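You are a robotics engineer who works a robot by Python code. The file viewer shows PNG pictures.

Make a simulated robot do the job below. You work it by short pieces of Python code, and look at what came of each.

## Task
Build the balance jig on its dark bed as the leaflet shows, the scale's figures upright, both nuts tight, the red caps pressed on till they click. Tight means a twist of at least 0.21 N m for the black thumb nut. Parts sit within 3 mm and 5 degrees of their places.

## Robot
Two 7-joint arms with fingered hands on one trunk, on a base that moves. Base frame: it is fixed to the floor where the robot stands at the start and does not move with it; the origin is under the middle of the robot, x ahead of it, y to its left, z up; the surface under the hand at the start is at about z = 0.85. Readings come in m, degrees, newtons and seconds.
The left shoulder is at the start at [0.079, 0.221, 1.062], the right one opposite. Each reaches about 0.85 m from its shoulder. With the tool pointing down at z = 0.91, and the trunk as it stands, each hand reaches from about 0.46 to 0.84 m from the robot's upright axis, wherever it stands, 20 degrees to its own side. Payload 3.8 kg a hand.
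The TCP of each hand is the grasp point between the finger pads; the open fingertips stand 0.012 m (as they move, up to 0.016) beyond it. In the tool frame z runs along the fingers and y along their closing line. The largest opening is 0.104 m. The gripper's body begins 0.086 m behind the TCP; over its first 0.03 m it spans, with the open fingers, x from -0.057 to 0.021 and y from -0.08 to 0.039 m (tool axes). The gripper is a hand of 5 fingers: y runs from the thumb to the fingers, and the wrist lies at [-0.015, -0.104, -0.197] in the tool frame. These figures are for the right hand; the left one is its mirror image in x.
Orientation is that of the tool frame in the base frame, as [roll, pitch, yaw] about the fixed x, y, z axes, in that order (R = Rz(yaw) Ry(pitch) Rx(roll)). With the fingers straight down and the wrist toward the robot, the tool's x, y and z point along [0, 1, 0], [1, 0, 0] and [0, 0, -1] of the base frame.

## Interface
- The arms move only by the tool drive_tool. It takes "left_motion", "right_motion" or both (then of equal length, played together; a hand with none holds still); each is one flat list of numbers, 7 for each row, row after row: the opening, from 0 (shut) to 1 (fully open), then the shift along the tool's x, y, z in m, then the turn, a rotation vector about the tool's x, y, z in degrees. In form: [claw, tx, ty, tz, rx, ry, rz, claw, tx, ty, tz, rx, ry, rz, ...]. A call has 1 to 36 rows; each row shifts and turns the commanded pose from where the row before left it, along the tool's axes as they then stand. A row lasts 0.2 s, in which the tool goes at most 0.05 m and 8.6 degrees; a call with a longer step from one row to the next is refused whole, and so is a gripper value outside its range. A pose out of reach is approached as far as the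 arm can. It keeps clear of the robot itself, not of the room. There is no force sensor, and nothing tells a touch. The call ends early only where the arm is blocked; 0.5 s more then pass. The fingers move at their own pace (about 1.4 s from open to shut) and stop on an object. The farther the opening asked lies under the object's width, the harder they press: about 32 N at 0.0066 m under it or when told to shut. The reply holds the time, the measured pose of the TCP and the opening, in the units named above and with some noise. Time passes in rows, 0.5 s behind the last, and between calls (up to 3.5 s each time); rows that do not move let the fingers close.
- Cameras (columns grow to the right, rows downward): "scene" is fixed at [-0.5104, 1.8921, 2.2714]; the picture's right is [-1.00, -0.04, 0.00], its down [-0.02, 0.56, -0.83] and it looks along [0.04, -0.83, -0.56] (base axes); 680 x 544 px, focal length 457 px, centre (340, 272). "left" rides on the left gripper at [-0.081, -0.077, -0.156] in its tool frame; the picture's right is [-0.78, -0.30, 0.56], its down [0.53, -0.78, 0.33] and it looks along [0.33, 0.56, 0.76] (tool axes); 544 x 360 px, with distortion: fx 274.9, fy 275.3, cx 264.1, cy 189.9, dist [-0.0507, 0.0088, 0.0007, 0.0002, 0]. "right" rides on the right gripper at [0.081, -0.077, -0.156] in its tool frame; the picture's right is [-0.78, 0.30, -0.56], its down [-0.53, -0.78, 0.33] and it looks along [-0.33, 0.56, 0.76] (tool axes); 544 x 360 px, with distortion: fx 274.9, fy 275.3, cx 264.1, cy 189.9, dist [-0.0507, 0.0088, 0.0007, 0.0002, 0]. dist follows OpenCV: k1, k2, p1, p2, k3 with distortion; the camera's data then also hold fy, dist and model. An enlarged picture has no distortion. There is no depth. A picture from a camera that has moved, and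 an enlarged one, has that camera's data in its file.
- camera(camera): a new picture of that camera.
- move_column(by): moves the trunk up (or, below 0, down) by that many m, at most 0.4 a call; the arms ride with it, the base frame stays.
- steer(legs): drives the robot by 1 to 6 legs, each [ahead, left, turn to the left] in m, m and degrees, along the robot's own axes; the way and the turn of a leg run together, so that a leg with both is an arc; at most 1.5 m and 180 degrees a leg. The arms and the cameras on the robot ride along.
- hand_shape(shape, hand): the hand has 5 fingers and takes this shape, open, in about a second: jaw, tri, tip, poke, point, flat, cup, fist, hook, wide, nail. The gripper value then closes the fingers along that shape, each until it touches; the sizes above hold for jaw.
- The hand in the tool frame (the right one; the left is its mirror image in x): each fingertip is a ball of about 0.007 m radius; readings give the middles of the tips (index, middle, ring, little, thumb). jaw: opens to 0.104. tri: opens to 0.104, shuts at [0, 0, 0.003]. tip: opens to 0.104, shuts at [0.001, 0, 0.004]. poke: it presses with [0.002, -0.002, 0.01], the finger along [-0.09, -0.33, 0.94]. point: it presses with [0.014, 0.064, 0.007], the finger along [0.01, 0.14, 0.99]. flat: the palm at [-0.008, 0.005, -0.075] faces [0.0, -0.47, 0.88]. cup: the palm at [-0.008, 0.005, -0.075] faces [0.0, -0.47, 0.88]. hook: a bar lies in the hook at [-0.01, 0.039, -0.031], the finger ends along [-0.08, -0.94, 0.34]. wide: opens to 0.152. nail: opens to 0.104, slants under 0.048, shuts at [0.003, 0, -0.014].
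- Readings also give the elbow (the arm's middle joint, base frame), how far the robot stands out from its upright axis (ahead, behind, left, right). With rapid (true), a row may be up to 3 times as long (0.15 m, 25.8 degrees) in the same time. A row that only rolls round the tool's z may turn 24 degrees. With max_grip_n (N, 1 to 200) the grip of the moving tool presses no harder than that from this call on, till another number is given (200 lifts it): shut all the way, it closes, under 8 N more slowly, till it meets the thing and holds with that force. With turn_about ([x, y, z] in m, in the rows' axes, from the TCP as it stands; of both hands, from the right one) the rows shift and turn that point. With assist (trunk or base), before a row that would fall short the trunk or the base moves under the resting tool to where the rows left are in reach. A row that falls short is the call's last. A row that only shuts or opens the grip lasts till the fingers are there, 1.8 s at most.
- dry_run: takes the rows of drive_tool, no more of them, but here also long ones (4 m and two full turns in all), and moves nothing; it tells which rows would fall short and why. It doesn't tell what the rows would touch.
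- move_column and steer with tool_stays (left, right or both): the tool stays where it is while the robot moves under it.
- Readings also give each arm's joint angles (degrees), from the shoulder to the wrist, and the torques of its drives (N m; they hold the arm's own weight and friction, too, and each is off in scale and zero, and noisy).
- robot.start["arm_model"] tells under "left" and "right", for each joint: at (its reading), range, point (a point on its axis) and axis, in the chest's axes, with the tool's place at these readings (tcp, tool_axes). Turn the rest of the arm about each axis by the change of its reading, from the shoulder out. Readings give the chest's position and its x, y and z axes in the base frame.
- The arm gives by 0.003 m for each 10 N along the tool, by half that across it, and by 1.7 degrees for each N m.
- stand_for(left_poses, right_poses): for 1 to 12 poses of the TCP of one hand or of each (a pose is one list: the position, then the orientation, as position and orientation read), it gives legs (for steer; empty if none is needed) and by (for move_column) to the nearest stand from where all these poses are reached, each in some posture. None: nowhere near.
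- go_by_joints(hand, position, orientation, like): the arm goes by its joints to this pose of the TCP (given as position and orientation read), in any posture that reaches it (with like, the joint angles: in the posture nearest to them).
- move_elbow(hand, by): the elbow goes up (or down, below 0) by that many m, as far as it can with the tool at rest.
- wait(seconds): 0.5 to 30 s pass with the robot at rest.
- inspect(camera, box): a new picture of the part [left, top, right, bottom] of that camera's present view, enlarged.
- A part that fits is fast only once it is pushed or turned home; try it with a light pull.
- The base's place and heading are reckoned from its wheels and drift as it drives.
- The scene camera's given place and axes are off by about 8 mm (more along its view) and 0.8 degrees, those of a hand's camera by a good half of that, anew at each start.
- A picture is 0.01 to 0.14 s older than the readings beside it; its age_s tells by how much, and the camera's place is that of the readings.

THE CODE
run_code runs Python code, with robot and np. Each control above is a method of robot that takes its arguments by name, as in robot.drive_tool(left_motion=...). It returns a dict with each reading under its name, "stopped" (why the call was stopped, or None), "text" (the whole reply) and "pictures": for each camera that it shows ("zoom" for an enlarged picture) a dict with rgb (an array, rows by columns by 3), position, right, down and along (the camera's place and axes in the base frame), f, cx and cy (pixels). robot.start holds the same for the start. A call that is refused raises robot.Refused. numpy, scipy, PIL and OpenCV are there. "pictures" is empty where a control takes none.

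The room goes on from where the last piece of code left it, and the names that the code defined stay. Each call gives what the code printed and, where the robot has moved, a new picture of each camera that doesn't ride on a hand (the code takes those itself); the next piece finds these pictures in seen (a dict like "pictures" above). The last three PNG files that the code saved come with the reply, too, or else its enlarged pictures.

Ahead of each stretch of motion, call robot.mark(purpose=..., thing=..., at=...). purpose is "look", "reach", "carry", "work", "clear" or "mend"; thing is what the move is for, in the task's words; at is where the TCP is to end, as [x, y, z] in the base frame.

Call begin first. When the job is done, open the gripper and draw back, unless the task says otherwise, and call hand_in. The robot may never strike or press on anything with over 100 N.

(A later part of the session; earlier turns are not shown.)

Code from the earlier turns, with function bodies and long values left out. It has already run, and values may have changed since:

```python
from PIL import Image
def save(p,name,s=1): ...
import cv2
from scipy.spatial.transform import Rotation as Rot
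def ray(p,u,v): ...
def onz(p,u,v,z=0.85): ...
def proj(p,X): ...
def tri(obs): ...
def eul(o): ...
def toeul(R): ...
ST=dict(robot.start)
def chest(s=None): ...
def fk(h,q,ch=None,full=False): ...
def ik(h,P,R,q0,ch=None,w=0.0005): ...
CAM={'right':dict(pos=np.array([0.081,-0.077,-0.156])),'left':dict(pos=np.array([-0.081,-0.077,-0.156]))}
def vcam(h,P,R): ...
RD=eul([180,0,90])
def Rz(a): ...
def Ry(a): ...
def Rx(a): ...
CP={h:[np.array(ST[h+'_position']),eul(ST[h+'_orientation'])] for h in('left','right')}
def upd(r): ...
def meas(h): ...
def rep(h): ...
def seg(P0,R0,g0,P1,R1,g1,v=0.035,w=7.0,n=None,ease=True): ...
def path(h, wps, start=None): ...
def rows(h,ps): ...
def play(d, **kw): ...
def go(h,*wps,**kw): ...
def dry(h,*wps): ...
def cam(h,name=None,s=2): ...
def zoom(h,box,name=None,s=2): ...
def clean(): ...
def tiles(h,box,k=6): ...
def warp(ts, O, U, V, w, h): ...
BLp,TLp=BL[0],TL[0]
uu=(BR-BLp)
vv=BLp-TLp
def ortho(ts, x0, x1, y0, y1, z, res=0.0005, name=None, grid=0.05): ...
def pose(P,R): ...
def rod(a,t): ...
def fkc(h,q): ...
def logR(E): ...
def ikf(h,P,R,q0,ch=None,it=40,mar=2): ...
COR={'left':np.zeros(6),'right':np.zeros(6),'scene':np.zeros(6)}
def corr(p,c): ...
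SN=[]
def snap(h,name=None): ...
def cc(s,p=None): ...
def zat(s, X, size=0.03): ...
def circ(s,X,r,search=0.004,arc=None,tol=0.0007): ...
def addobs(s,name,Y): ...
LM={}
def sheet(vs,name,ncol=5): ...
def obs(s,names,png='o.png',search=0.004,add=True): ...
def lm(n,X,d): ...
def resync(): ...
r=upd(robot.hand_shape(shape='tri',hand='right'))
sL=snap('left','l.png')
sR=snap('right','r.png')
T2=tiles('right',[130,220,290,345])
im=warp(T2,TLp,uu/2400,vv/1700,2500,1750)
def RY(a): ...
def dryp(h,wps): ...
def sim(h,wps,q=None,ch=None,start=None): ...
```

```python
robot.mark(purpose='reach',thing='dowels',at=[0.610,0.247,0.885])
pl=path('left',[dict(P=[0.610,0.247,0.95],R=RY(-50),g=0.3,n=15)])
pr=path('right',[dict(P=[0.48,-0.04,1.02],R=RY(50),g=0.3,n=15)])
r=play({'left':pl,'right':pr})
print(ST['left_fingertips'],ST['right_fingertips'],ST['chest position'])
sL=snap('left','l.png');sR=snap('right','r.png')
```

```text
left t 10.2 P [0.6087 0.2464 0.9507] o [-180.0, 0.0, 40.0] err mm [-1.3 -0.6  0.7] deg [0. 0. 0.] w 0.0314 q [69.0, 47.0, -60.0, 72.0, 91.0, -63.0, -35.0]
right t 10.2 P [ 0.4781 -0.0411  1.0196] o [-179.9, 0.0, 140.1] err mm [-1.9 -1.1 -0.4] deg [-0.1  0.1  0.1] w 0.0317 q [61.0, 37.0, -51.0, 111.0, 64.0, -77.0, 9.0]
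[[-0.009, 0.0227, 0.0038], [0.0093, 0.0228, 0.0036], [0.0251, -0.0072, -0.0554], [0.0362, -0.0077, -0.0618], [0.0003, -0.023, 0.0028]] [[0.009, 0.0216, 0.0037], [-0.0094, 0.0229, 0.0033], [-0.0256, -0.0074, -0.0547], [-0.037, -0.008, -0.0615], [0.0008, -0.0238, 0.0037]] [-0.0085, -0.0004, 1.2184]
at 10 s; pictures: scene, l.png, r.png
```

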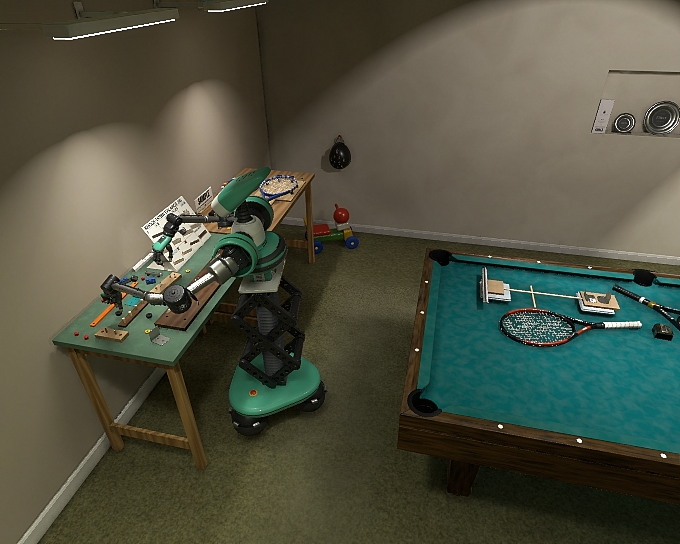

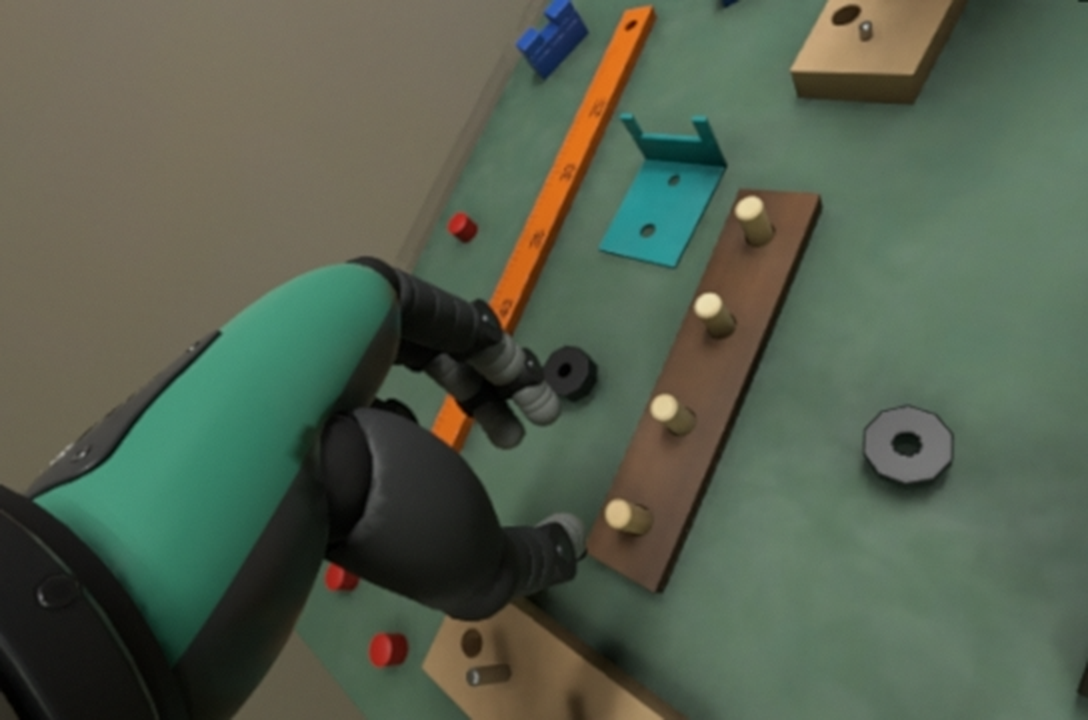

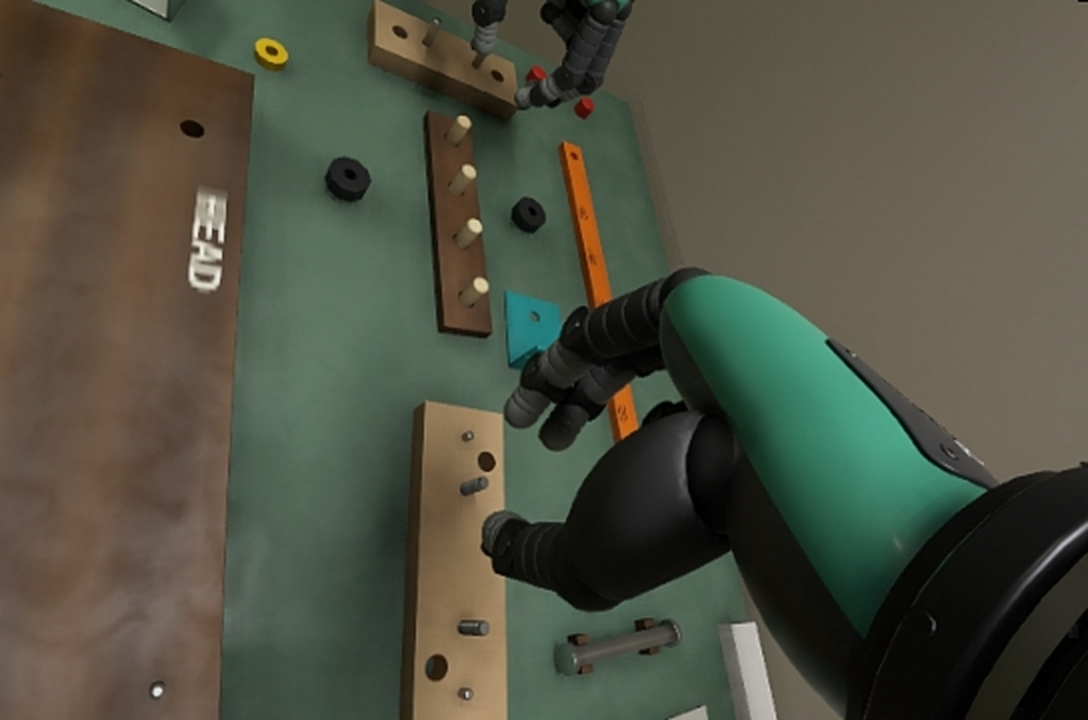

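```python
from scipy.sparse import lil_matrix
PRI=[]   # extra priors: functions of LM dict -> residual array, with names
SIG=dict(t=0.0005,r=np.radians(0.05))
def ba(verbose=True,show=()):
    ss=[s for s in SN if s['obs']];names=sorted({n for s in ss for n in s['obs']});li={n:i for i,n in enumerate(names)}
    hs=['left','right','scene'];nS=len(ss);oS=18;oL=18+6*nS
    x0=np.r_[np.concatenate([COR[h] for h in hs]),np.concatenate([s['d'] for s in ss]),np.concatenate([LM[n] for n in names])]
    L0_=np.array([LM[n] for n in names])
    Ms=np.array([Rot.from_matrix(np.stack([s['p']['right'],s['p']['down'],s['p']['along']],1)).as_matrix() for s in ss]);Ps=np.array([s['p']['position'] for s in ss]);hi=np.array([hs.index(s['h']) for s in ss])
    si=np.array([i for i,s in enumerate(ss) for n in s['obs']]);ni=np.array([li[n] for s in ss for n in s['obs']]);ob=np.array([s['obs'][n] for s in ss for n in s['obs']])
    wS=np.array([np.r_[[1/s.get('st',SIG['t'])]*3,[1/s.get('sr',SIG['r'])]*3] for s in ss])
    wC=np.array([[1/.003]*3+[1/np.radians(.4)]*3]*2+[[1/.01]*3+[1/np.radians(.8)]*3])
    pri=[(ns,fn) for ns,fn in PRI if all(n in li for n in ns)]
    def cams(x):
        C=x[:18].reshape(3,6)[hi];D=x[oS:oL].reshape(-1,6)
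        P=Ps+np.einsum('sij,sj->si',Ms,C[:,:3]);M=Ms@Rot.from_rotvec(C[:,3:]).as_matrix()
        P=P+np.einsum('sij,sj->si',M,D[:,:3]);M=M@Rot.from_rotvec(D[:,3:]).as_matrix();return P,M
    def res_obs(x):
        P,M=cams(x);L=x[oL:].reshape(-1,3);c=np.einsum('oij,oi->oj',M[si],L[ni]-P[si]);e=(c[:,:2]/c[:,2:]-ob);return e*c[:,2:],c[:,2:]
    def f(x):
        e,dep=res_obs(x);e=e/np.hypot(0.00008,0.0002*dep);e=e/(1+(e**2).sum(1,keepdims=True)/9)**0.25
        L=x[oL:].reshape(-1,3)
        ex=[np.atleast_1d(fn(*[L[li[n]] for n in ns])) for ns,fn in pri]
        return np.concatenate([e.ravel(),(x[:18].reshape(3,6)*wC).ravel(),(x[oS:oL].reshape(-1,6)*wS).ravel(),((L-L0_)/0.03).ravel()]+ex)
    n0=len(f(x0));S=lil_matrix((n0,len(x0)),dtype=int)
    for o in range(len(si)):
        S[2*o:2*o+2,6*hi[si[o]]:6*hi[si[o]]+6]=1;S[2*o:2*o+2,oS+6*si[o]:oS+6*si[o]+6]=1;S[2*o:2*o+2,oL+3*ni[o]:oL+3*ni[o]+3]=1
    k=2*len(si)
    for j in range(len(x0)): S[k+j,j]=1
    k+=len(x0)
    for ns,fn in pri:
        m=len(np.atleast_1d(fn(*[LM[n] for n in ns])))
        for n in ns: S[k:k+m,oL+3*li[n]:oL+3*li[n]+3]=1
        k+=m
    from scipy.optimize._numdiff import approx_derivative,group_columns
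    S=S.tocsr();grp=group_columns(S);x=x0.copy()
    for it in range(25):
        f0=f(x);J=approx_derivative(f,x,method='2-point',abs_step=1e-7,f0=f0,sparsity=(S,grp));H=(J.T@J).toarray();dx=np.linalg.solve(H,-J.T@f0);a=1
        while (f(x+a*dx)**2).sum()>(f0**2).sum() and a>0.01: a/=2
        x=x+a*dx
        if np.abs(a*dx).max()<3e-6: break
    sd=np.sqrt(np.diag(np.linalg.inv(H)))
    for i,h in enumerate(hs): COR[h]=x[6*i:6*i+6].copy()
    for i,s in enumerate(ss): s['d']=x[oS+6*i:oS+6*i+6].copy()
    for n in names: LM[n]=x[oL+3*li[n]:oL+3*li[n]+3].copy()
    e,_=res_obs(x);en=np.linalg.norm(e,axis=1)*1000
    if verbose:
        print('BA rms %.3f mm'%np.sqrt((en**2).mean()),'bad:',[(ss[si[o]]['id'],names[ni[o]],round(float(en[o]),2)) for o in np.where(en>0.4)[0]])
        for i,h in enumerate(hs[:2]): print(h,'mm',(COR[h][:3]*1000).round(1),'+-',(sd[6*i:6*i+3]*1000).round(1),'deg',np.degrees(COR[h][3:]).round(2),'+-',np.degrees(sd[6*i+3:6*i+6]).round(2))
        for s in ss[-(verbose if verbose>1 else 3):]: print(' snap',s['id'],s['h'],len(s['obs']),(s['d'][:3]*1000).round(1),np.degrees(s['d'][3:]).round(2))
        for n in (names if show=='all' else show): print('  ',n,LM[n],(sd[oL+3*li[n]:oL+3*li[n]+3]*1000).round(1))
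obs(sL,['d1','d2','d3','d4','n1','te1','te2','sc2','c2','c4','sb1','lb1'],'a.png',0.011)
lm('lb2',[0.487,-0.13,0.872],.0134)
obs(sR,['d1','d2','d3','d4','n1','n2','te1','sc1','c1','sb1','sb2','lb1','y1','hA','lb2'],'b.png',0.013);
```

```text
4 d1 [0.6043 0.248  0.888 ] d mm [-7.7  0. ] dia 11.9
4 d2 [0.5949 0.1995 0.888 ] d mm [-7.1  1.5] dia 11.9
4 d3 [0.5857 0.1509 0.888 ] d mm [-6.3  1.9] dia 11.9
4 d4 [0.5763 0.1024 0.888 ] d mm [-6.7  2.4] dia 12.0
4 n1 [0.5065 0.1971 0.872 ] d mm [-5.5  1.1] dia 9.7
4 te1 [0.6422 0.0907 0.858 ] d mm [-4.8  1.7] dia 9.4
4 te2 [0.6336 0.0583 0.858 ] d mm [-4.9  1.8] dia 7.4
4 sc2 [ 0.6882 -0.0668  0.868 ] d mm [-4.1  5.4] dia 9.0
4 c2 [0.7852 0.0821 0.874 ] d mm [-7.8  5.1] dia 17.3
4 c4 [0.7302 0.3534 0.874 ] d mm [-11.8   5.4] dia 17.2
4 sb1 [0.6705 0.3268 0.874 ] d mm [-6.5 -2.2] dia 13.5
4 lb1 [ 0.552  -0.0171  0.874 ] d mm [-5.4  2.9] dia 13.4
5 d1 [0.6056 0.2487 0.888 ] d mm [-6.4  0.7] dia 11.8
5 d2 [0.5965 0.2004 0.888 ] d mm [-5.5  2.4] dia 11.8
5 d3 [0.5875 0.1523 0.888 ] d mm [-4.5  3.3] dia 11.8
5 d4 [0.5786 0.1041 0.888 ] d mm [-4.4  4.1] dia 11.9
5 n1 [0.5084 0.1958 0.872 ] d mm [-3.6 -0.2] dia 8.5
5 n2 [0.6632 0.1834 0.872 ] d mm [-6.8  2.4] dia 8.3
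5 te1 [0.6439 0.0922 0.858 ] d mm [-3.1  3.2] dia 9.4
5 sc1 [0.7441 0.2581 0.868 ] d mm [-8.9  0.1] dia 9.1
5 c1 [0.7863 0.3273 0.874 ] d mm [-13.7  -3.7] dia 17.1
5 sb1 [0.6706 0.3271 0.874 ] d mm [-6.4 -1.9] dia 13.4
5 sb2 [0.578  0.3446 0.874 ] d mm [-7.  -3.4] dia 13.3
5 lb1 [ 0.5552 -0.0149  0.874 ] d mm [-2.2  5.1] dia 13.4
5 y1 [0.4748 0.3044 0.86  ] d mm [-4.2  0.4] dia 21.6
5 hA [0.4152 0.2154 0.87  ] d mm [0.2 3.4] dia 12.6
5 lb2 [ 0.4919 -0.1184  0.872 ] d mm [ 4.9 11.6] dia 13.4
at 10 s; pictures: a.png, b.png
```

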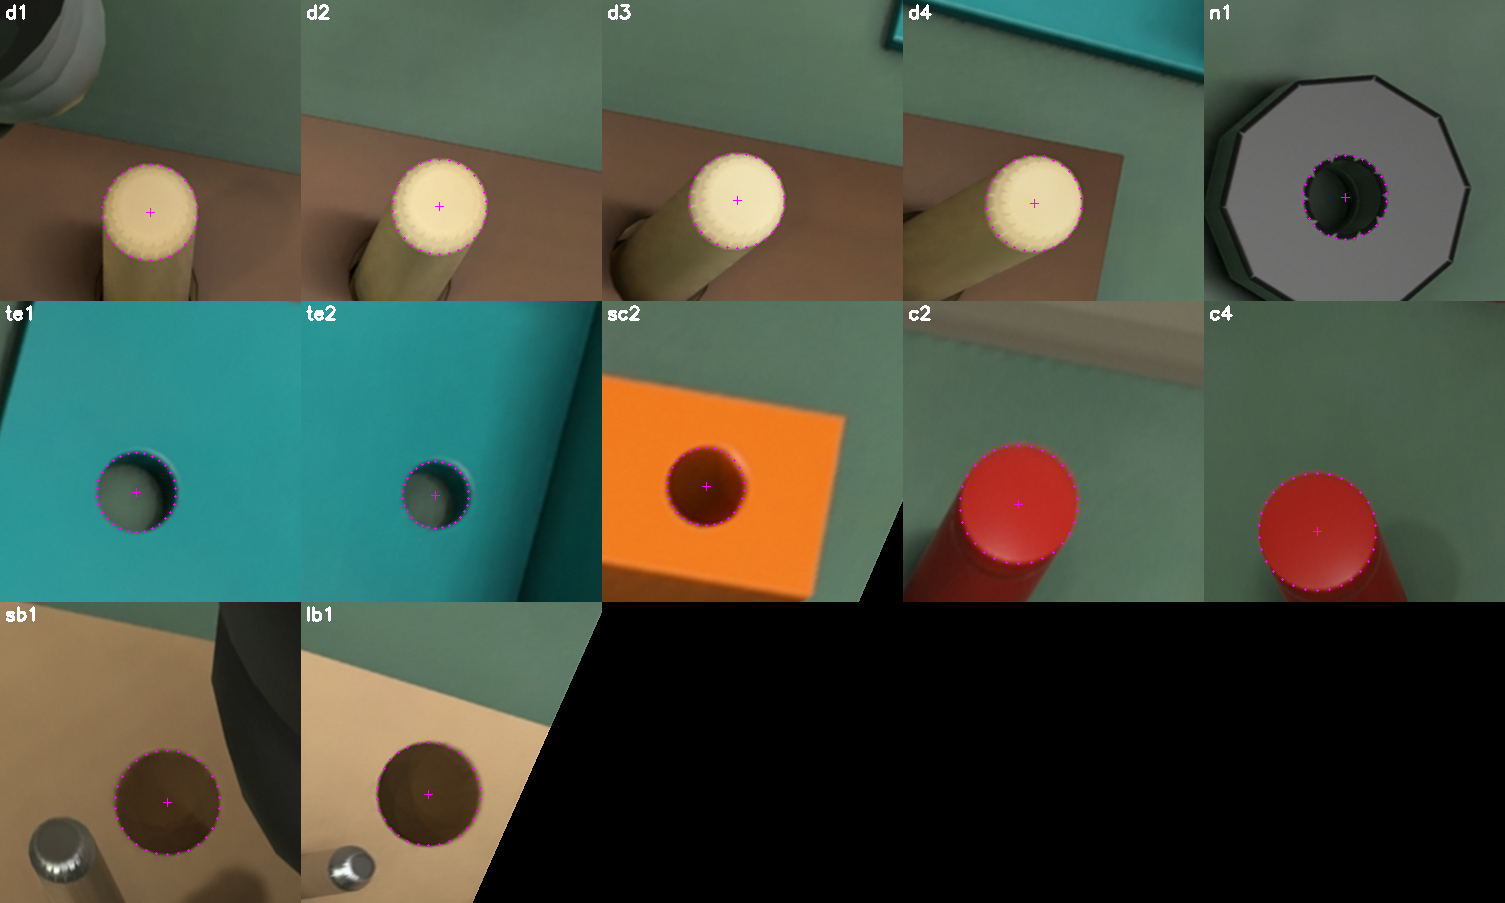

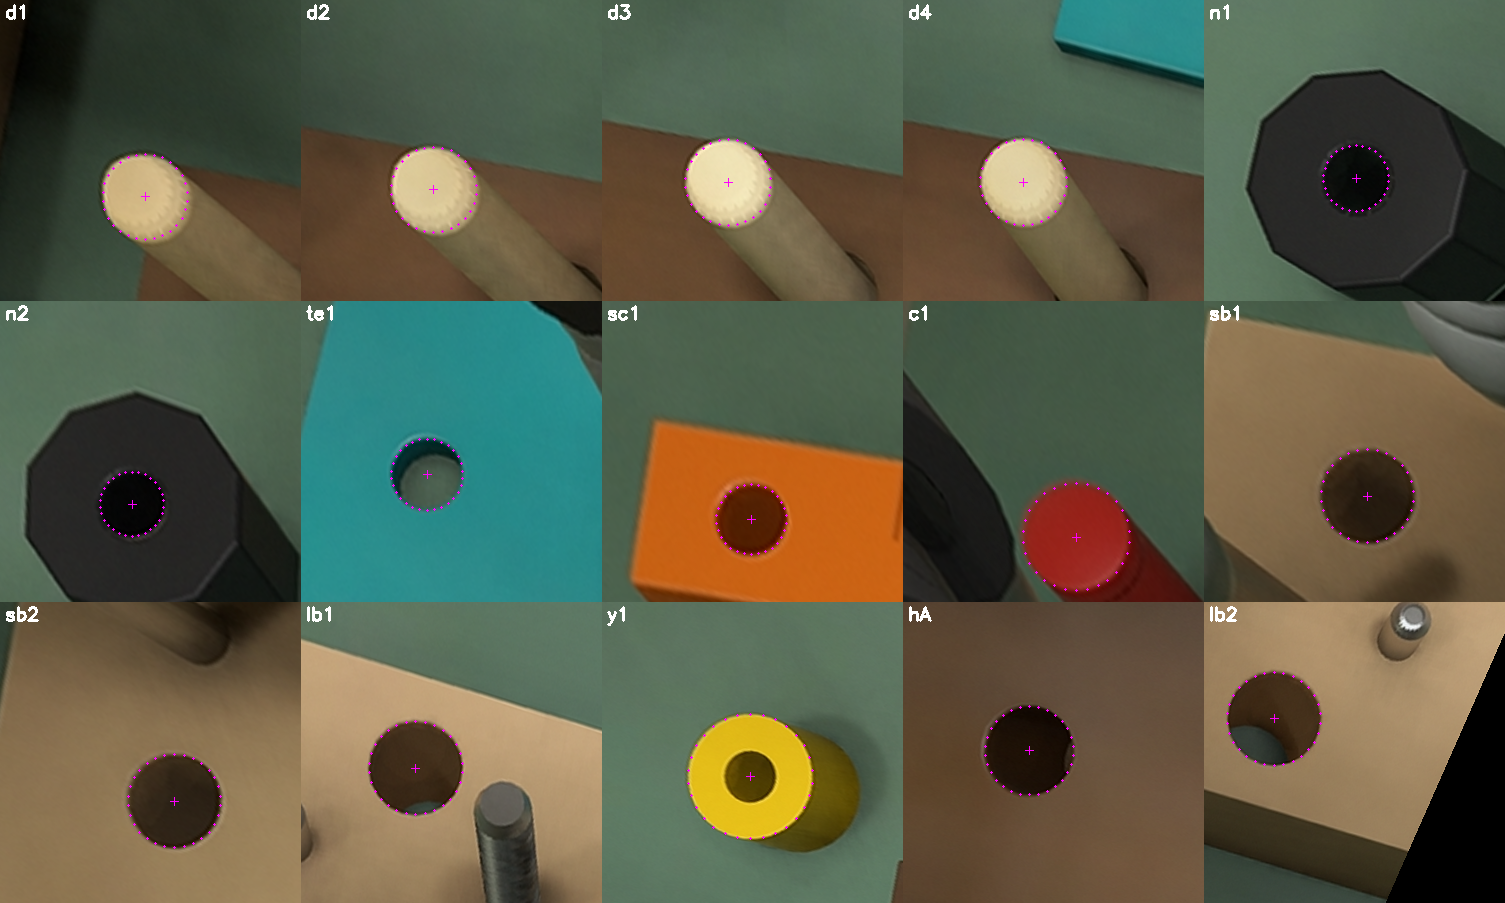

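```python
def samez(a,b,s=0.0002): PRI.append(((a,b),lambda p,q:(p[2]-q[2])/s))
for a,b in [('d1','d2'),('d1','d3'),('d1','d4'),('c1','c2'),('c1','c3'),('c1','c4'),('sb1','sb2'),('lb1','lb2'),('hA','hB'),('sc1','sc2'),('te1','te2'),('st1','st2'),('n1','n2')]: samez(a,b)
samez('te1','st1',0.001)
ba(6,show='all')
def tcp_from_cam(s,p=None):
    c=cc(s);h=s['h'];M=np.stack([c['right'],c['down'],c['along']],1);return c['position'],M
for s in SN:
    P,R=s['rd'];c=cc(s);M=np.stack([s['p']['right'],s['p']['down'],s['p']['along']],1)
    print(s['id'],s['h'],'given in rd',R.T@(s['p']['position']-P),'in cmd',s['cmd'][1].T@(s['p']['position']-s['cmd'][0]),'corr in rd',R.T@(c['position']-P),Rot.from_matrix(CAM[s['h']]['R'].T@R.T@M).as_rotvec(degrees=True).round(2))
```

```text
BA rms 0.054 mm bad: []
left mm [-3.4  4.1  2.1] +- [1.5 1.1 1.6] deg [-0.3   0.23 -0.3 ] +- [0.1  0.09 0.11]
right mm [ 1.2  0.8 -4.5] +- [1.4 1.1 1.6] deg [-0.17 -0.36  0.19] +- [0.12 0.08 0.1 ]
 snap 0 left 19 [ 0.3  0.5 -0.9] [-0.04  0.04 -0.05]
 snap 1 right 2 [-0.3  0.1 -0.3] [ 0.   -0.05 -0.01]
 snap 2 left 22 [-0.5 -0.2  0.5] [ 0.02 -0.06  0.01]
 snap 3 right 2 [ 0.1 -0.3  0.1] [0.03 0.02 0.03]
 snap 4 left 12 [ 0.  -0.2  0.4] [0.02 0.03 0.03]
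 snap 5 right 15 [0.2 0.2 0.1] [-0.03  0.02 -0.01]
   c1 [0.8001 0.3389 0.8626] [1.4 1.5 2.2]
   c2 [0.7983 0.0818 0.8626] [1.2 1.3 2.2]
   c3 [ 0.674  -0.1204  0.8627] [1.  1.  2.1]
   c4 [0.7405 0.3625 0.8627] [1.4 1.5 2.2]
   d1 [0.6081 0.2527 0.8833] [1.1 1.1 2.1]
   d2 [0.5989 0.2035 0.8832] [1.  1.  2.1]
   d3 [0.5897 0.1543 0.8833] [1.  1.  2.1]
   d4 [0.5805 0.105  0.8832] [0.9 0.9 2.1]
   hA [0.4125 0.2155 0.8705] [1.  0.9 2.1]
   hB [0.3181 0.2333 0.8705] [1.  0.9 2.1]
   lb1 [ 0.5564 -0.0168  0.8685] [0.8 0.8 2.1]
   lb2 [ 0.4906 -0.1225  0.8685] [0.8 0.8 2.1]
   n1 [0.5093 0.2002 0.8658] [1.  0.9 2.1]
   n2 [0.6677 0.1863 0.8658] [1.1 1.1 2.1]
   sb1 [0.6749 0.3329 0.8684] [1.3 1.3 2.1]
   sb2 [0.5807 0.3519 0.8684] [1.2 1.2 2.1]
   sc1 [0.7539 0.2652 0.8585] [1.3 1.4 2.2]
   sc2 [ 0.6974 -0.0707  0.8585] [1.  1.1 2.2]
   st1 [0.4092 0.352  0.8515] [1.2 1.1 2.4]
   st2 [0.3785 0.3665 0.8515] [1.3 1.1 2.4]
   te1 [0.6476 0.0929 0.8515] [0.9 1.  2.1]
   te2 [0.639  0.0599 0.8515] [0.9 1.  2.1]
   y1 [0.4739 0.3088 0.8567] [1.1 1.  2.1]
0 left given in rd [-0.0817 -0.0753 -0.1565] in cmd [-0.082  -0.0758 -0.1569] corr in rd [-0.0764 -0.0773 -0.1558] [-0.01  0.   -0.  ]
1 right given in rd [ 0.0821 -0.0775 -0.1562] in cmd [ 0.0803 -0.0791 -0.1564] corr in rd [ 0.0825 -0.0807 -0.1601] [ 0.17  0.01 -0.04]
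2 left given in rd [-0.0803 -0.0793 -0.1557] in cmd [-0.0803 -0.0793 -0.1557] corr in rd [-0.0743 -0.0797 -0.1546] [ 0.02  0.15 -0.12]
3 right given in rd [ 0.0812 -0.0795 -0.156 ] in cmd [ 0.0812 -0.0795 -0.156 ] corr in rd [ 0.0814 -0.0819 -0.16  ] [ 0.26 -0.03  0.03]
4 left given in rd [-0.0812 -0.0774 -0.154 ] in cmd [-0.0826 -0.0778 -0.1547] corr in rd [-0.0757 -0.0781 -0.1527] [-0.09 -0.01 -0.15]
5 right given in rd [ 0.0826 -0.0782 -0.156 ] in cmd [ 0.0832 -0.0801 -0.1557] corr in rd [ 0.0824 -0.081  -0.1598] [ 0.19  0.   -0.02]
at 10 s; pictures: none, as the robot has not moved
```

```python
SIG.update(t=0.0008,r=np.radians(0.08))
def camM(c): return np.stack([c['right'],c['down'],c['along']],1)
HE={}
def handeye():
    for h in('left','right'):
        ss=[s for s in SN if s['h']==h and not s.get('loaded')]
        Rn=Rot.from_matrix([s['rd'][1].T@camM(s['p']) for s in ss]).mean().as_matrix()
        pn=np.mean([s['rd'][1].T@(s['p']['position']-s['rd'][0]) for s in ss],0)
        p0=np.array([0.081 if h=='right' else -0.081,-0.077,-0.156]);pn=(pn*len(ss)+p0*10)/(len(ss)+10)
        HE[h]=(pn+Rn@COR[h][:3],Rn@Rot.from_rotvec(COR[h][3:]).as_matrix())
def tcp(s):
    c=cc(s);p,Rm=HE[s['h']];R=camM(c)@Rm.T;return c['position']-R@p,R
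def over(s,X,size,pts=(),balls=(),lines=(),name=None,sc=2,ret=False):
    t=zat(s,X,size);c=cc(s,t);im=np.array(Image.fromarray(t['rgb']).resize((t['rgb'].shape[1]*sc,t['rgb'].shape[0]*sc),Image.LANCZOS))
    def px(Q): return (proj(c,Q)+0.5)*sc-0.5
    for Q in pts: cv2.drawMarker(im,tuple(int(round(a)) for a in px(Q)[0]),(255,0,255),0,11,1)
    for Q,r in balls:
        d=np.array(Q)-c['position'];d/=np.linalg.norm(d);a=np.cross(d,[0.3,0.2,1]);a/=np.linalg.norm(a);b=np.cross(d,a)
        for u in px([Q+r*(a*np.cos(x)+b*np.sin(x)) for x in np.linspace(0,6.283,40)]): cv2.circle(im,(int(round(u[0])),int(round(u[1]))),1,(255,255,0),-1)
    for Lq in lines: cv2.polylines(im,[np.round(px(Lq)*16).astype(np.int32)],False,(0,255,255),1,cv2.LINE_AA,4)
    if name: Image.fromarray(im).save(name)
    return im if ret else None
def ring(X,r,R=np.eye(3)): return np.array([np.array(X)+R@[r*np.cos(a),r*np.sin(a),0] for a in np.linspace(0,2*np.pi,49)])
ba(6);handeye();print(HE)
P,R=tcp(sL);print(P,toeul(R),CP['left'][0])
tips=np.array([[-0.009,0.0227,0.0037],[0.009,0.0227,0.0037],[0,-0.0232,0.003]])
bl=[(P+R@t,0.007) for t in tips]
over(sL,P,0.05,balls=bl,name='a.png');over(sR,P,0.06,balls=bl,name='b.png')
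P,R=tcp(sR);print(P,toeul(R),CP['right'][0])
over(sR,P,0.05,balls=[(P+R@t,0.007) for t in tips],name='c.png')
```

```text
BA rms 0.052 mm bad: []
left mm [-2.6  4.1  2.6] +- [1.6 1.3 1.8] deg [-0.32  0.22 -0.31] +- [0.13 0.11 0.14]
right mm [ 0.7  1.2 -3.8] +- [1.6 1.4 1.7] deg [-0.15 -0.35  0.17] +- [0.14 0.1  0.13]
 snap 0 left 19 [ 0.4  0.6 -0.9] [-0.04  0.03 -0.06]
 snap 1 right 2 [-0.3  0.1 -0.3] [ 0.   -0.05 -0.  ]
 snap 2 left 22 [-0.4 -0.1  0.6] [ 0.01 -0.06  0.01]
 snap 3 right 2 [ 0.1 -0.3  0. ] [0.03 0.01 0.03]
 snap 4 left 12 [-0.1 -0.2  0.5] [0.02 0.04 0.03]
 snap 5 right 15 [0.3 0.3 0. ] [-0.04  0.03 -0.02]
{'left': (array([-0.0759, -0.0781, -0.1539]), array([[-0.7804,  0.5277,  0.3353],
       [-0.2936, -0.7828,  0.5486],
       [ 0.552 ,  0.3297,  0.7659]])), 'right': (array([ 0.0813, -0.0802, -0.1589]), array([[-0.7799, -0.5321, -0.3294],
       [ 0.2975, -0.7784,  0.5528],
       [-0.5506,  0.3332,  0.7654]]))}
[0.6088 0.2464 0.9486] [-179.9865   -0.0079   40.0526] [0.61  0.247 0.95 ]
[ 0.4768 -0.0414  1.0196] [-179.8665    0.0588  140.0814] [ 0.48 -0.04  1.02]
at 10 s; pictures: a.png, b.png, c.png
```

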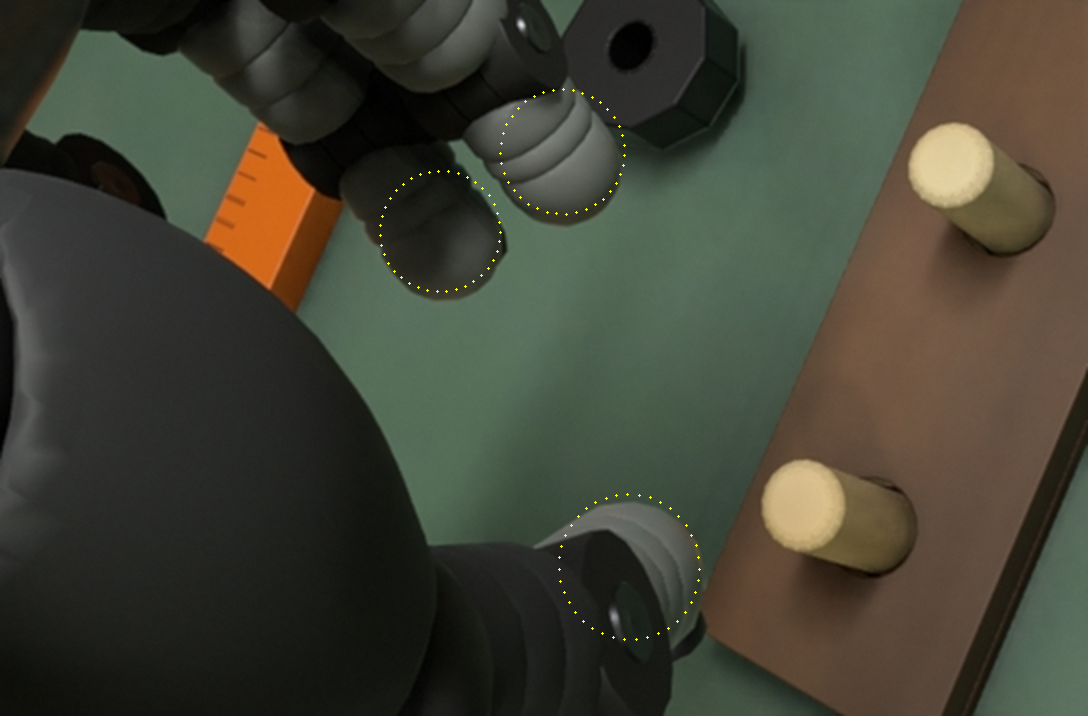

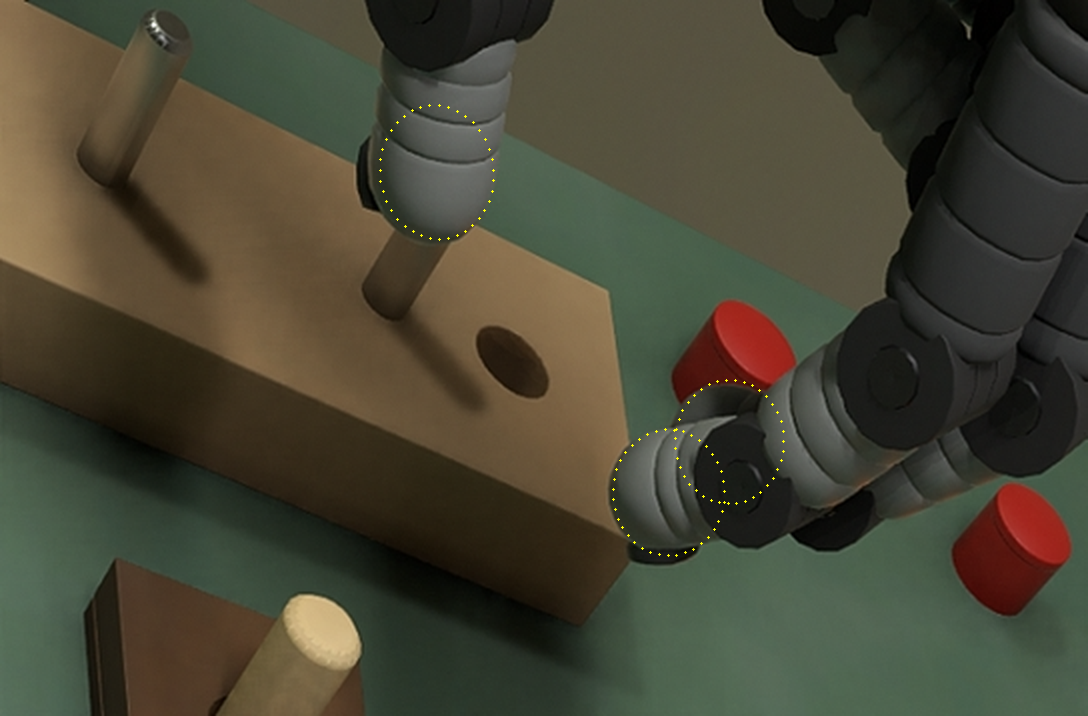

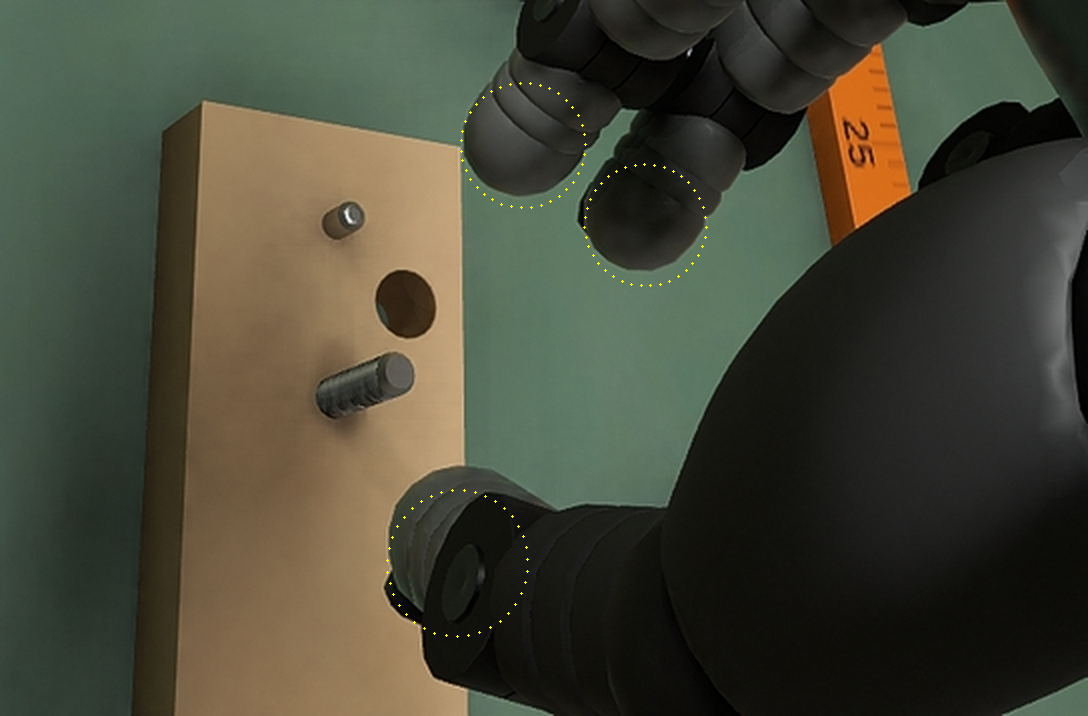

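```python
import inspect as _i
TIPOBS=[]
def tipobs(s,X,size,tip,dpx,sig=0.0004,sc=2):
    P,R=tcp(s);t=zat(s,X,size);c=cc(s,t);uv=proj(c,P+R@tip)[0]+np.array(dpx)/sc
    TIPOBS.append((s['h'],np.array(tip),np.array([(uv[0]-c['cx'])/c['f'],(uv[1]-c['cy'])/c['f']]),sig))
P,R=tcp(sL);tipobs(sL,P,0.05,tips[0],(0,10));tipobs(sL,P,0.05,tips[1],(1,9))
P,R=tcp(sR);tipobs(sR,P,0.05,tips[1],(0,-13));tipobs(sR,P,0.05,tips[0],(0,-15))
NOM={}
def nominal():
    Rs=[s['rd'][1].T@camM(s['p']) for s in SN if s['h']=='right']+[np.diag([-1,1,1])@(s['rd'][1].T@camM(s['p']))@np.diag([-1,1,1]) for s in SN if s['h']=='left']
    ps=[s['rd'][1].T@(s['p']['position']-s['rd'][0])*([1,1,1] if s['h']=='right' else [-1,1,1]) for s in SN if s['h']!='scene']
    Rn=Rot.from_matrix(Rs).mean().as_matrix();pn=np.clip(np.mean(ps,0),np.array([.081,-.077,-.156])-.0005,np.array([.081,-.077,-.156])+.0005);D=np.diag([-1,1,1])
    NOM['right']=(pn,Rn);NOM['left']=(D@pn,D@Rn@D)
def handeye():
    for h in('left','right'):
        pn,Rn=NOM[h];HE[h]=(pn+Rn@COR[h][:3],Rn@Rot.from_rotvec(COR[h][3:]).as_matrix())
def ba(verbose=3,show=()):
    nominal()
    ss=[s for s in SN if s['obs']];names=sorted({n for s in ss for n in s['obs']});li={n:i for i,n in enumerate(names)}
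    hs=['left','right','scene'];nS=len(ss);oS=18;oL=18+6*nS
    x0=np.r_[np.concatenate([COR[h] for h in hs]),np.concatenate([s['d'] for s in ss]),np.concatenate([LM[n] for n in names])]
    L0_=np.array([LM[n] for n in names])
    Ms=np.array([Rot.from_matrix(camM(s['p'])).as_matrix() for s in ss]);Ps=np.array([s['p']['position'] for s in ss]);hi=np.array([hs.index(s['h']) for s in ss])
    si=np.array([i for i,s in enumerate(ss) for n in s['obs']]);ni=np.array([li[n] for s in ss for n in s['obs']]);ob=np.array([s['obs'][n] for s in ss for n in s['obs']])
    wS=np.array([np.r_[[1/s.get('st',SIG['t'])]*3,[1/s.get('sr',SIG['r'])]*3] for s in ss])
    D0=np.zeros((nS,6))
    for i,s in enumerate(ss):
        if s['h']=='scene': continue
        pn,Rn=NOM[s['h']];P,R=s['rd'];D0[i]=0.5*np.r_[Ms[i].T@(P+R@pn-Ps[i]),Rot.from_matrix(Ms[i].T@R@Rn).as_rotvec()]
    wC=np.array([[1/.003]*3+[1/np.radians(.4)]*3]*2+[[1/.01]*3+[1/np.radians(.8)]*3])
    pri=[(ns,fn) for ns,fn in PRI if all(n in li for n in ns)]
    def cams(x):
        C=x[:18].reshape(3,6)[hi];D=x[oS:oL].reshape(-1,6)
        P=Ps+np.einsum('sij,sj->si',Ms,C[:,:3]);M=Ms@Rot.from_rotvec(C[:,3:]).as_matrix()
        P=P+np.einsum('sij,sj->si',M,D[:,:3]);M=M@Rot.from_rotvec(D[:,3:]).as_matrix();return P,M
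    def res_obs(x):
        P,M=cams(x);L=x[oL:].reshape(-1,3);c=np.einsum('oij,oi->oj',M[si],L[ni]-P[si]);e=(c[:,:2]/c[:,2:]-ob);return e*c[:,2:],c[:,2:]
    def tipres(x):
        o=[]
        for h,t,uv,sg in TIPOBS:
            c=x[6*hs.index(h):][:6];pn,Rn=NOM[h];v=(Rn@Rot.from_rotvec(c[3:]).as_matrix()).T@(t-pn-Rn@c[:3]);o.append((v[:2]-uv*v[2])/sg)
        return o
    def f(x):
        e,dep=res_obs(x);e=e/np.hypot(0.00008,0.0002*dep);e=e/(1+(e**2).sum(1,keepdims=True)/9)**0.25
        L=x[oL:].reshape(-1,3)
        ex=[np.atleast_1d(fn(*[L[li[n]] for n in ns])) for ns,fn in pri]
        return np.concatenate([e.ravel(),(x[:18].reshape(3,6)*wC).ravel(),((x[oS:oL].reshape(-1,6)-D0)*wS).ravel(),((L-L0_)/0.03).ravel()]+ex+tipres(x))
    n0=len(f(x0));S=lil_matrix((n0,len(x0)),dtype=int)
    for o in range(len(si)):
        S[2*o:2*o+2,6*hi[si[o]]:6*hi[si[o]]+6]=1;S[2*o:2*o+2,oS+6*si[o]:oS+6*si[o]+6]=1;S[2*o:2*o+2,oL+3*ni[o]:oL+3*ni[o]+3]=1
    k=2*len(si)
    for j in range(len(x0)): S[k+j,j]=1
    k+=len(x0)
    for ns,fn in pri:
        m=len(np.atleast_1d(fn(*[LM[n] for n in ns])))
        for n in ns: S[k:k+m,oL+3*li[n]:oL+3*li[n]+3]=1
        k+=m
    S[k:,:12]=1
    from scipy.optimize._numdiff import approx_derivative,group_columns
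    S=S.tocsr();grp=group_columns(S);x=x0.copy()
    for it in range(25):
        f0=f(x);J=approx_derivative(f,x,method='2-point',abs_step=1e-7,f0=f0,sparsity=(S,grp));H=(J.T@J).toarray();dx=np.linalg.solve(H,-J.T@f0);a=1
        while (f(x+a*dx)**2).sum()>(f0**2).sum() and a>0.01: a/=2
        x=x+a*dx
        if np.abs(a*dx).max()<5e-6: break
    sd=np.sqrt(np.diag(np.linalg.inv(H)))
    for i,h in enumerate(hs): COR[h]=x[6*i:6*i+6].copy()
    for i,s in enumerate(ss): s['d']=x[oS+6*i:oS+6*i+6].copy()
    for n in names: LM[n]=x[oL+3*li[n]:oL+3*li[n]+3].copy()
    e,_=res_obs(x);en=np.linalg.norm(e,axis=1)*1000;handeye()
    if verbose:
        print('BA rms %.3f mm'%np.sqrt((en**2).mean()),'bad:',[(ss[si[o]]['id'],names[ni[o]],round(float(en[o]),2)) for o in np.where(en>0.35)[0]][-8:])
        for i,h in enumerate(hs[:2]): print(h,'mm',(COR[h][:3]*1000).round(1),'+-',(sd[6*i:6*i+3]*1000).round(1),'deg',np.degrees(COR[h][3:]).round(2))
        for s in ss[-verbose:]:
            if s['h']=='scene': continue
            P,R=tcp(s);print(' snap',s['id'],s['h'],len(s['obs']),'tcp',P,'-cmd mm',((P-s['cmd'][0])*1000).round(1),'deg',Rot.from_matrix(R@s['cmd'][1].T).as_rotvec(degrees=True).round(2),'-rd',((P-s['rd'][0])*1000).round(1))
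        for n in (names if show=='all' else show): print('  ',n,LM[n],(sd[oL+3*li[n]:oL+3*li[n]+3]*1000).round(1))
ba(6,show=['d1','d2','d3','d4','hA','hB','te1'])
def off(s):
    # commanded minus true position for this snapshot
    return s['cmd'][0]-tcp(s)[0]
R=RY(-50);tgt=LM['d1']+[0,0,-0.0028]-R@[0,0.0018,0]
print(tgt,off(sL))
go('left',dict(P=tgt+off(sL),v=0.02))
sL=snap('left')
obs(sL,['d1','d2','d3','d4','n1','n2','te1','te2','c2'],'a.png',0.003);ba(1,show=['d1'])
P,R=tcp(sL);print('dowel in tool',R.T@(LM['d1']-P))
over(sL,P,0.05,balls=[(P+R@t,0.007) for t in tips],name='b.png')
sR=snap('right');obs(sR,['d2','d3','d4','n1','lb1','lb2','y1','hA','sb2'],None,0.003);ba(1)
over(sR,P,0.06,balls=[(P+R@t,0.007) for t in tips],name='c.png')
```

```text
BA rms 0.052 mm bad: []
left mm [-3.4  3.3  2.5] +- [0.4 0.5 1.4] deg [-0.31  0.27 -0.2 ]
right mm [ 0.9  2.1 -5. ] +- [0.4 0.5 1.3] deg [-0.18 -0.33  0.27]
 snap 0 left 19 tcp [0.4203 0.2357 1.165 ] -cmd mm [ 0.  -1.   1.5] deg [0.05 0.05 0.03] -rd [ 0.5 -0.7  1.1]
 snap 1 right 2 tcp [ 0.4075 -0.4313  1.2047] -cmd mm [-2.5 -1.3 -0.3] deg [ 0.19  0.09 -0.26] -rd [-0.2  0.8  0.1]
 snap 2 left 22 tcp [0.4208 0.2362 1.3047] -cmd mm [-1.3  1.  -0.1] deg [-0.02  0.03  0.  ] -rd [-1.3  1.  -0.1]
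 snap 3 right 2 tcp [ 0.4086 -0.4302  1.3445] -cmd mm [-0.5  0.2  0.2] deg [ 0.06 -0.08  0.05] -rd [-0.5  0.2  0.2]
 snap 4 left 12 tcp [0.6094 0.2463 0.9488] -cmd mm [-0.6 -0.7 -1.2] deg [0.03 0.02 0.08] -rd [ 0.7 -0.1 -1.9]
 snap 5 right 15 tcp [ 0.4777 -0.0406  1.0199] -cmd mm [-2.3 -0.6 -0.1] deg [-0.07  0.04  0.13] -rd [-0.4  0.5  0.3]
   d1 [0.6084 0.2514 0.8834] [1.1 0.7 1.4]
   d2 [0.5991 0.2022 0.8833] [1.1 0.6 1.4]
   d3 [0.5898 0.1531 0.8834] [1.1 0.6 1.4]
   d4 [0.5805 0.1038 0.8833] [1.  0.5 1.4]
   hA [0.4129 0.2146 0.8705] [1.  0.6 1.5]
   hB [0.3185 0.2326 0.8705] [1.  0.7 1.5]
   te1 [0.6475 0.0916 0.8517] [1.1 0.6 1.4]
[0.6072 0.2528 0.8806] [0.0006 0.0007 0.0012]
left t 11.3 P [0.6083 0.2527 0.8824] o [-179.9, 0.0, 40.2] err mm [ 0.4 -0.8  0.6] deg [0.1 0.1 0.2] w 0.0314 q [64.0, 45.0, -62.0, 67.0, 92.0, -56.0, -41.0]
6 d1 [0.6078 0.2518 0.8834] d mm [-0.6  0.4] dia 11.9
6 d2 [0.5986 0.2028 0.8833] d mm [-0.5  0.6] dia 11.9
6 d3 [0.5894 0.1538 0.8834] d mm [-0.4  0.7] dia 11.9
6 d4 [0.5802 0.1047 0.8833] d mm [-0.4  0.9] dia 12.1
6 n1 [0.5094 0.1997 0.8659] d mm [-0.2  0.6] dia 9.9
6 n2 [0.667  0.1855 0.8659] d mm [-0.8  0.6] dia 8.4
6 te1 [0.6471 0.0923 0.8517] d mm [-0.4  0.8] dia 9.5
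6 te2 [0.6386 0.0594 0.8517] d mm [-0.2  0.7] dia 7.5
6 c2 [0.7975 0.081  0.8628] d mm [-0.5  0.8] dia 17.8
BA rms 0.053 mm bad: []
left mm [-3.5  3.2  2.4] +- [0.4 0.4 1.4] deg [-0.32  0.28 -0.18]
right mm [ 1.  2. -5.] +- [0.4 0.5 1.3] deg [-0.19 -0.33  0.27]
 snap 6 left 9 tcp [0.6072 0.253  0.882 ] -cmd mm [-0.7 -0.5  0.2] deg [0.05 0.05 0.19] -rd [-1.1  0.3 -0.4]
   d1 [0.6086 0.2515 0.8832] [1.  0.5 1.2]
dowel in tool [ 0.0001  0.002  -0.0012]
7 d2 [0.5979 0.2022 0.8832] d mm [-1.5 -0.1] dia 12.0
7 d3 [0.5885 0.153  0.8832] d mm [-1.5 -0.1] dia 12.0
7 d4 [0.5793 0.104  0.8832] d mm [-1.4  0.1] dia 12.1
7 n1 [0.5086 0.1992 0.8658] d mm [-1.1  0. ] dia 8.7
7 lb1 [ 0.5553 -0.0174  0.8686] d mm [-1.1  0.5] dia 13.6
7 lb2 [ 0.4897 -0.1227  0.8686] d mm [-0.7  0.7] dia 13.7
7 y1 [0.4734 0.3075 0.8566] d mm [-1.3 -0.3] dia 21.9
7 hA [0.4121 0.2147 0.8704] d mm [-0.9  0. ] dia 12.7
7 sb2 [0.5797 0.35   0.8684] d mm [-1.7 -0.6] dia 13.6
BA rms 0.053 mm bad: []
left mm [-3.5  3.3  2.5] +- [0.4 0.4 1.3] deg [-0.31  0.27 -0.18]
right mm [ 0.9  1.9 -5.4] +- [0.4 0.5 1.2] deg [-0.21 -0.29  0.27]
 snap 7 right 9 tcp [ 0.4778 -0.0409  1.0201] -cmd mm [-2.2 -0.9  0.1] deg [ 0.02 -0.07  0.05] -rd [-0.8  0.1  0.5]
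at 11 s; pictures: scene, a.png, b.png, c.png
```

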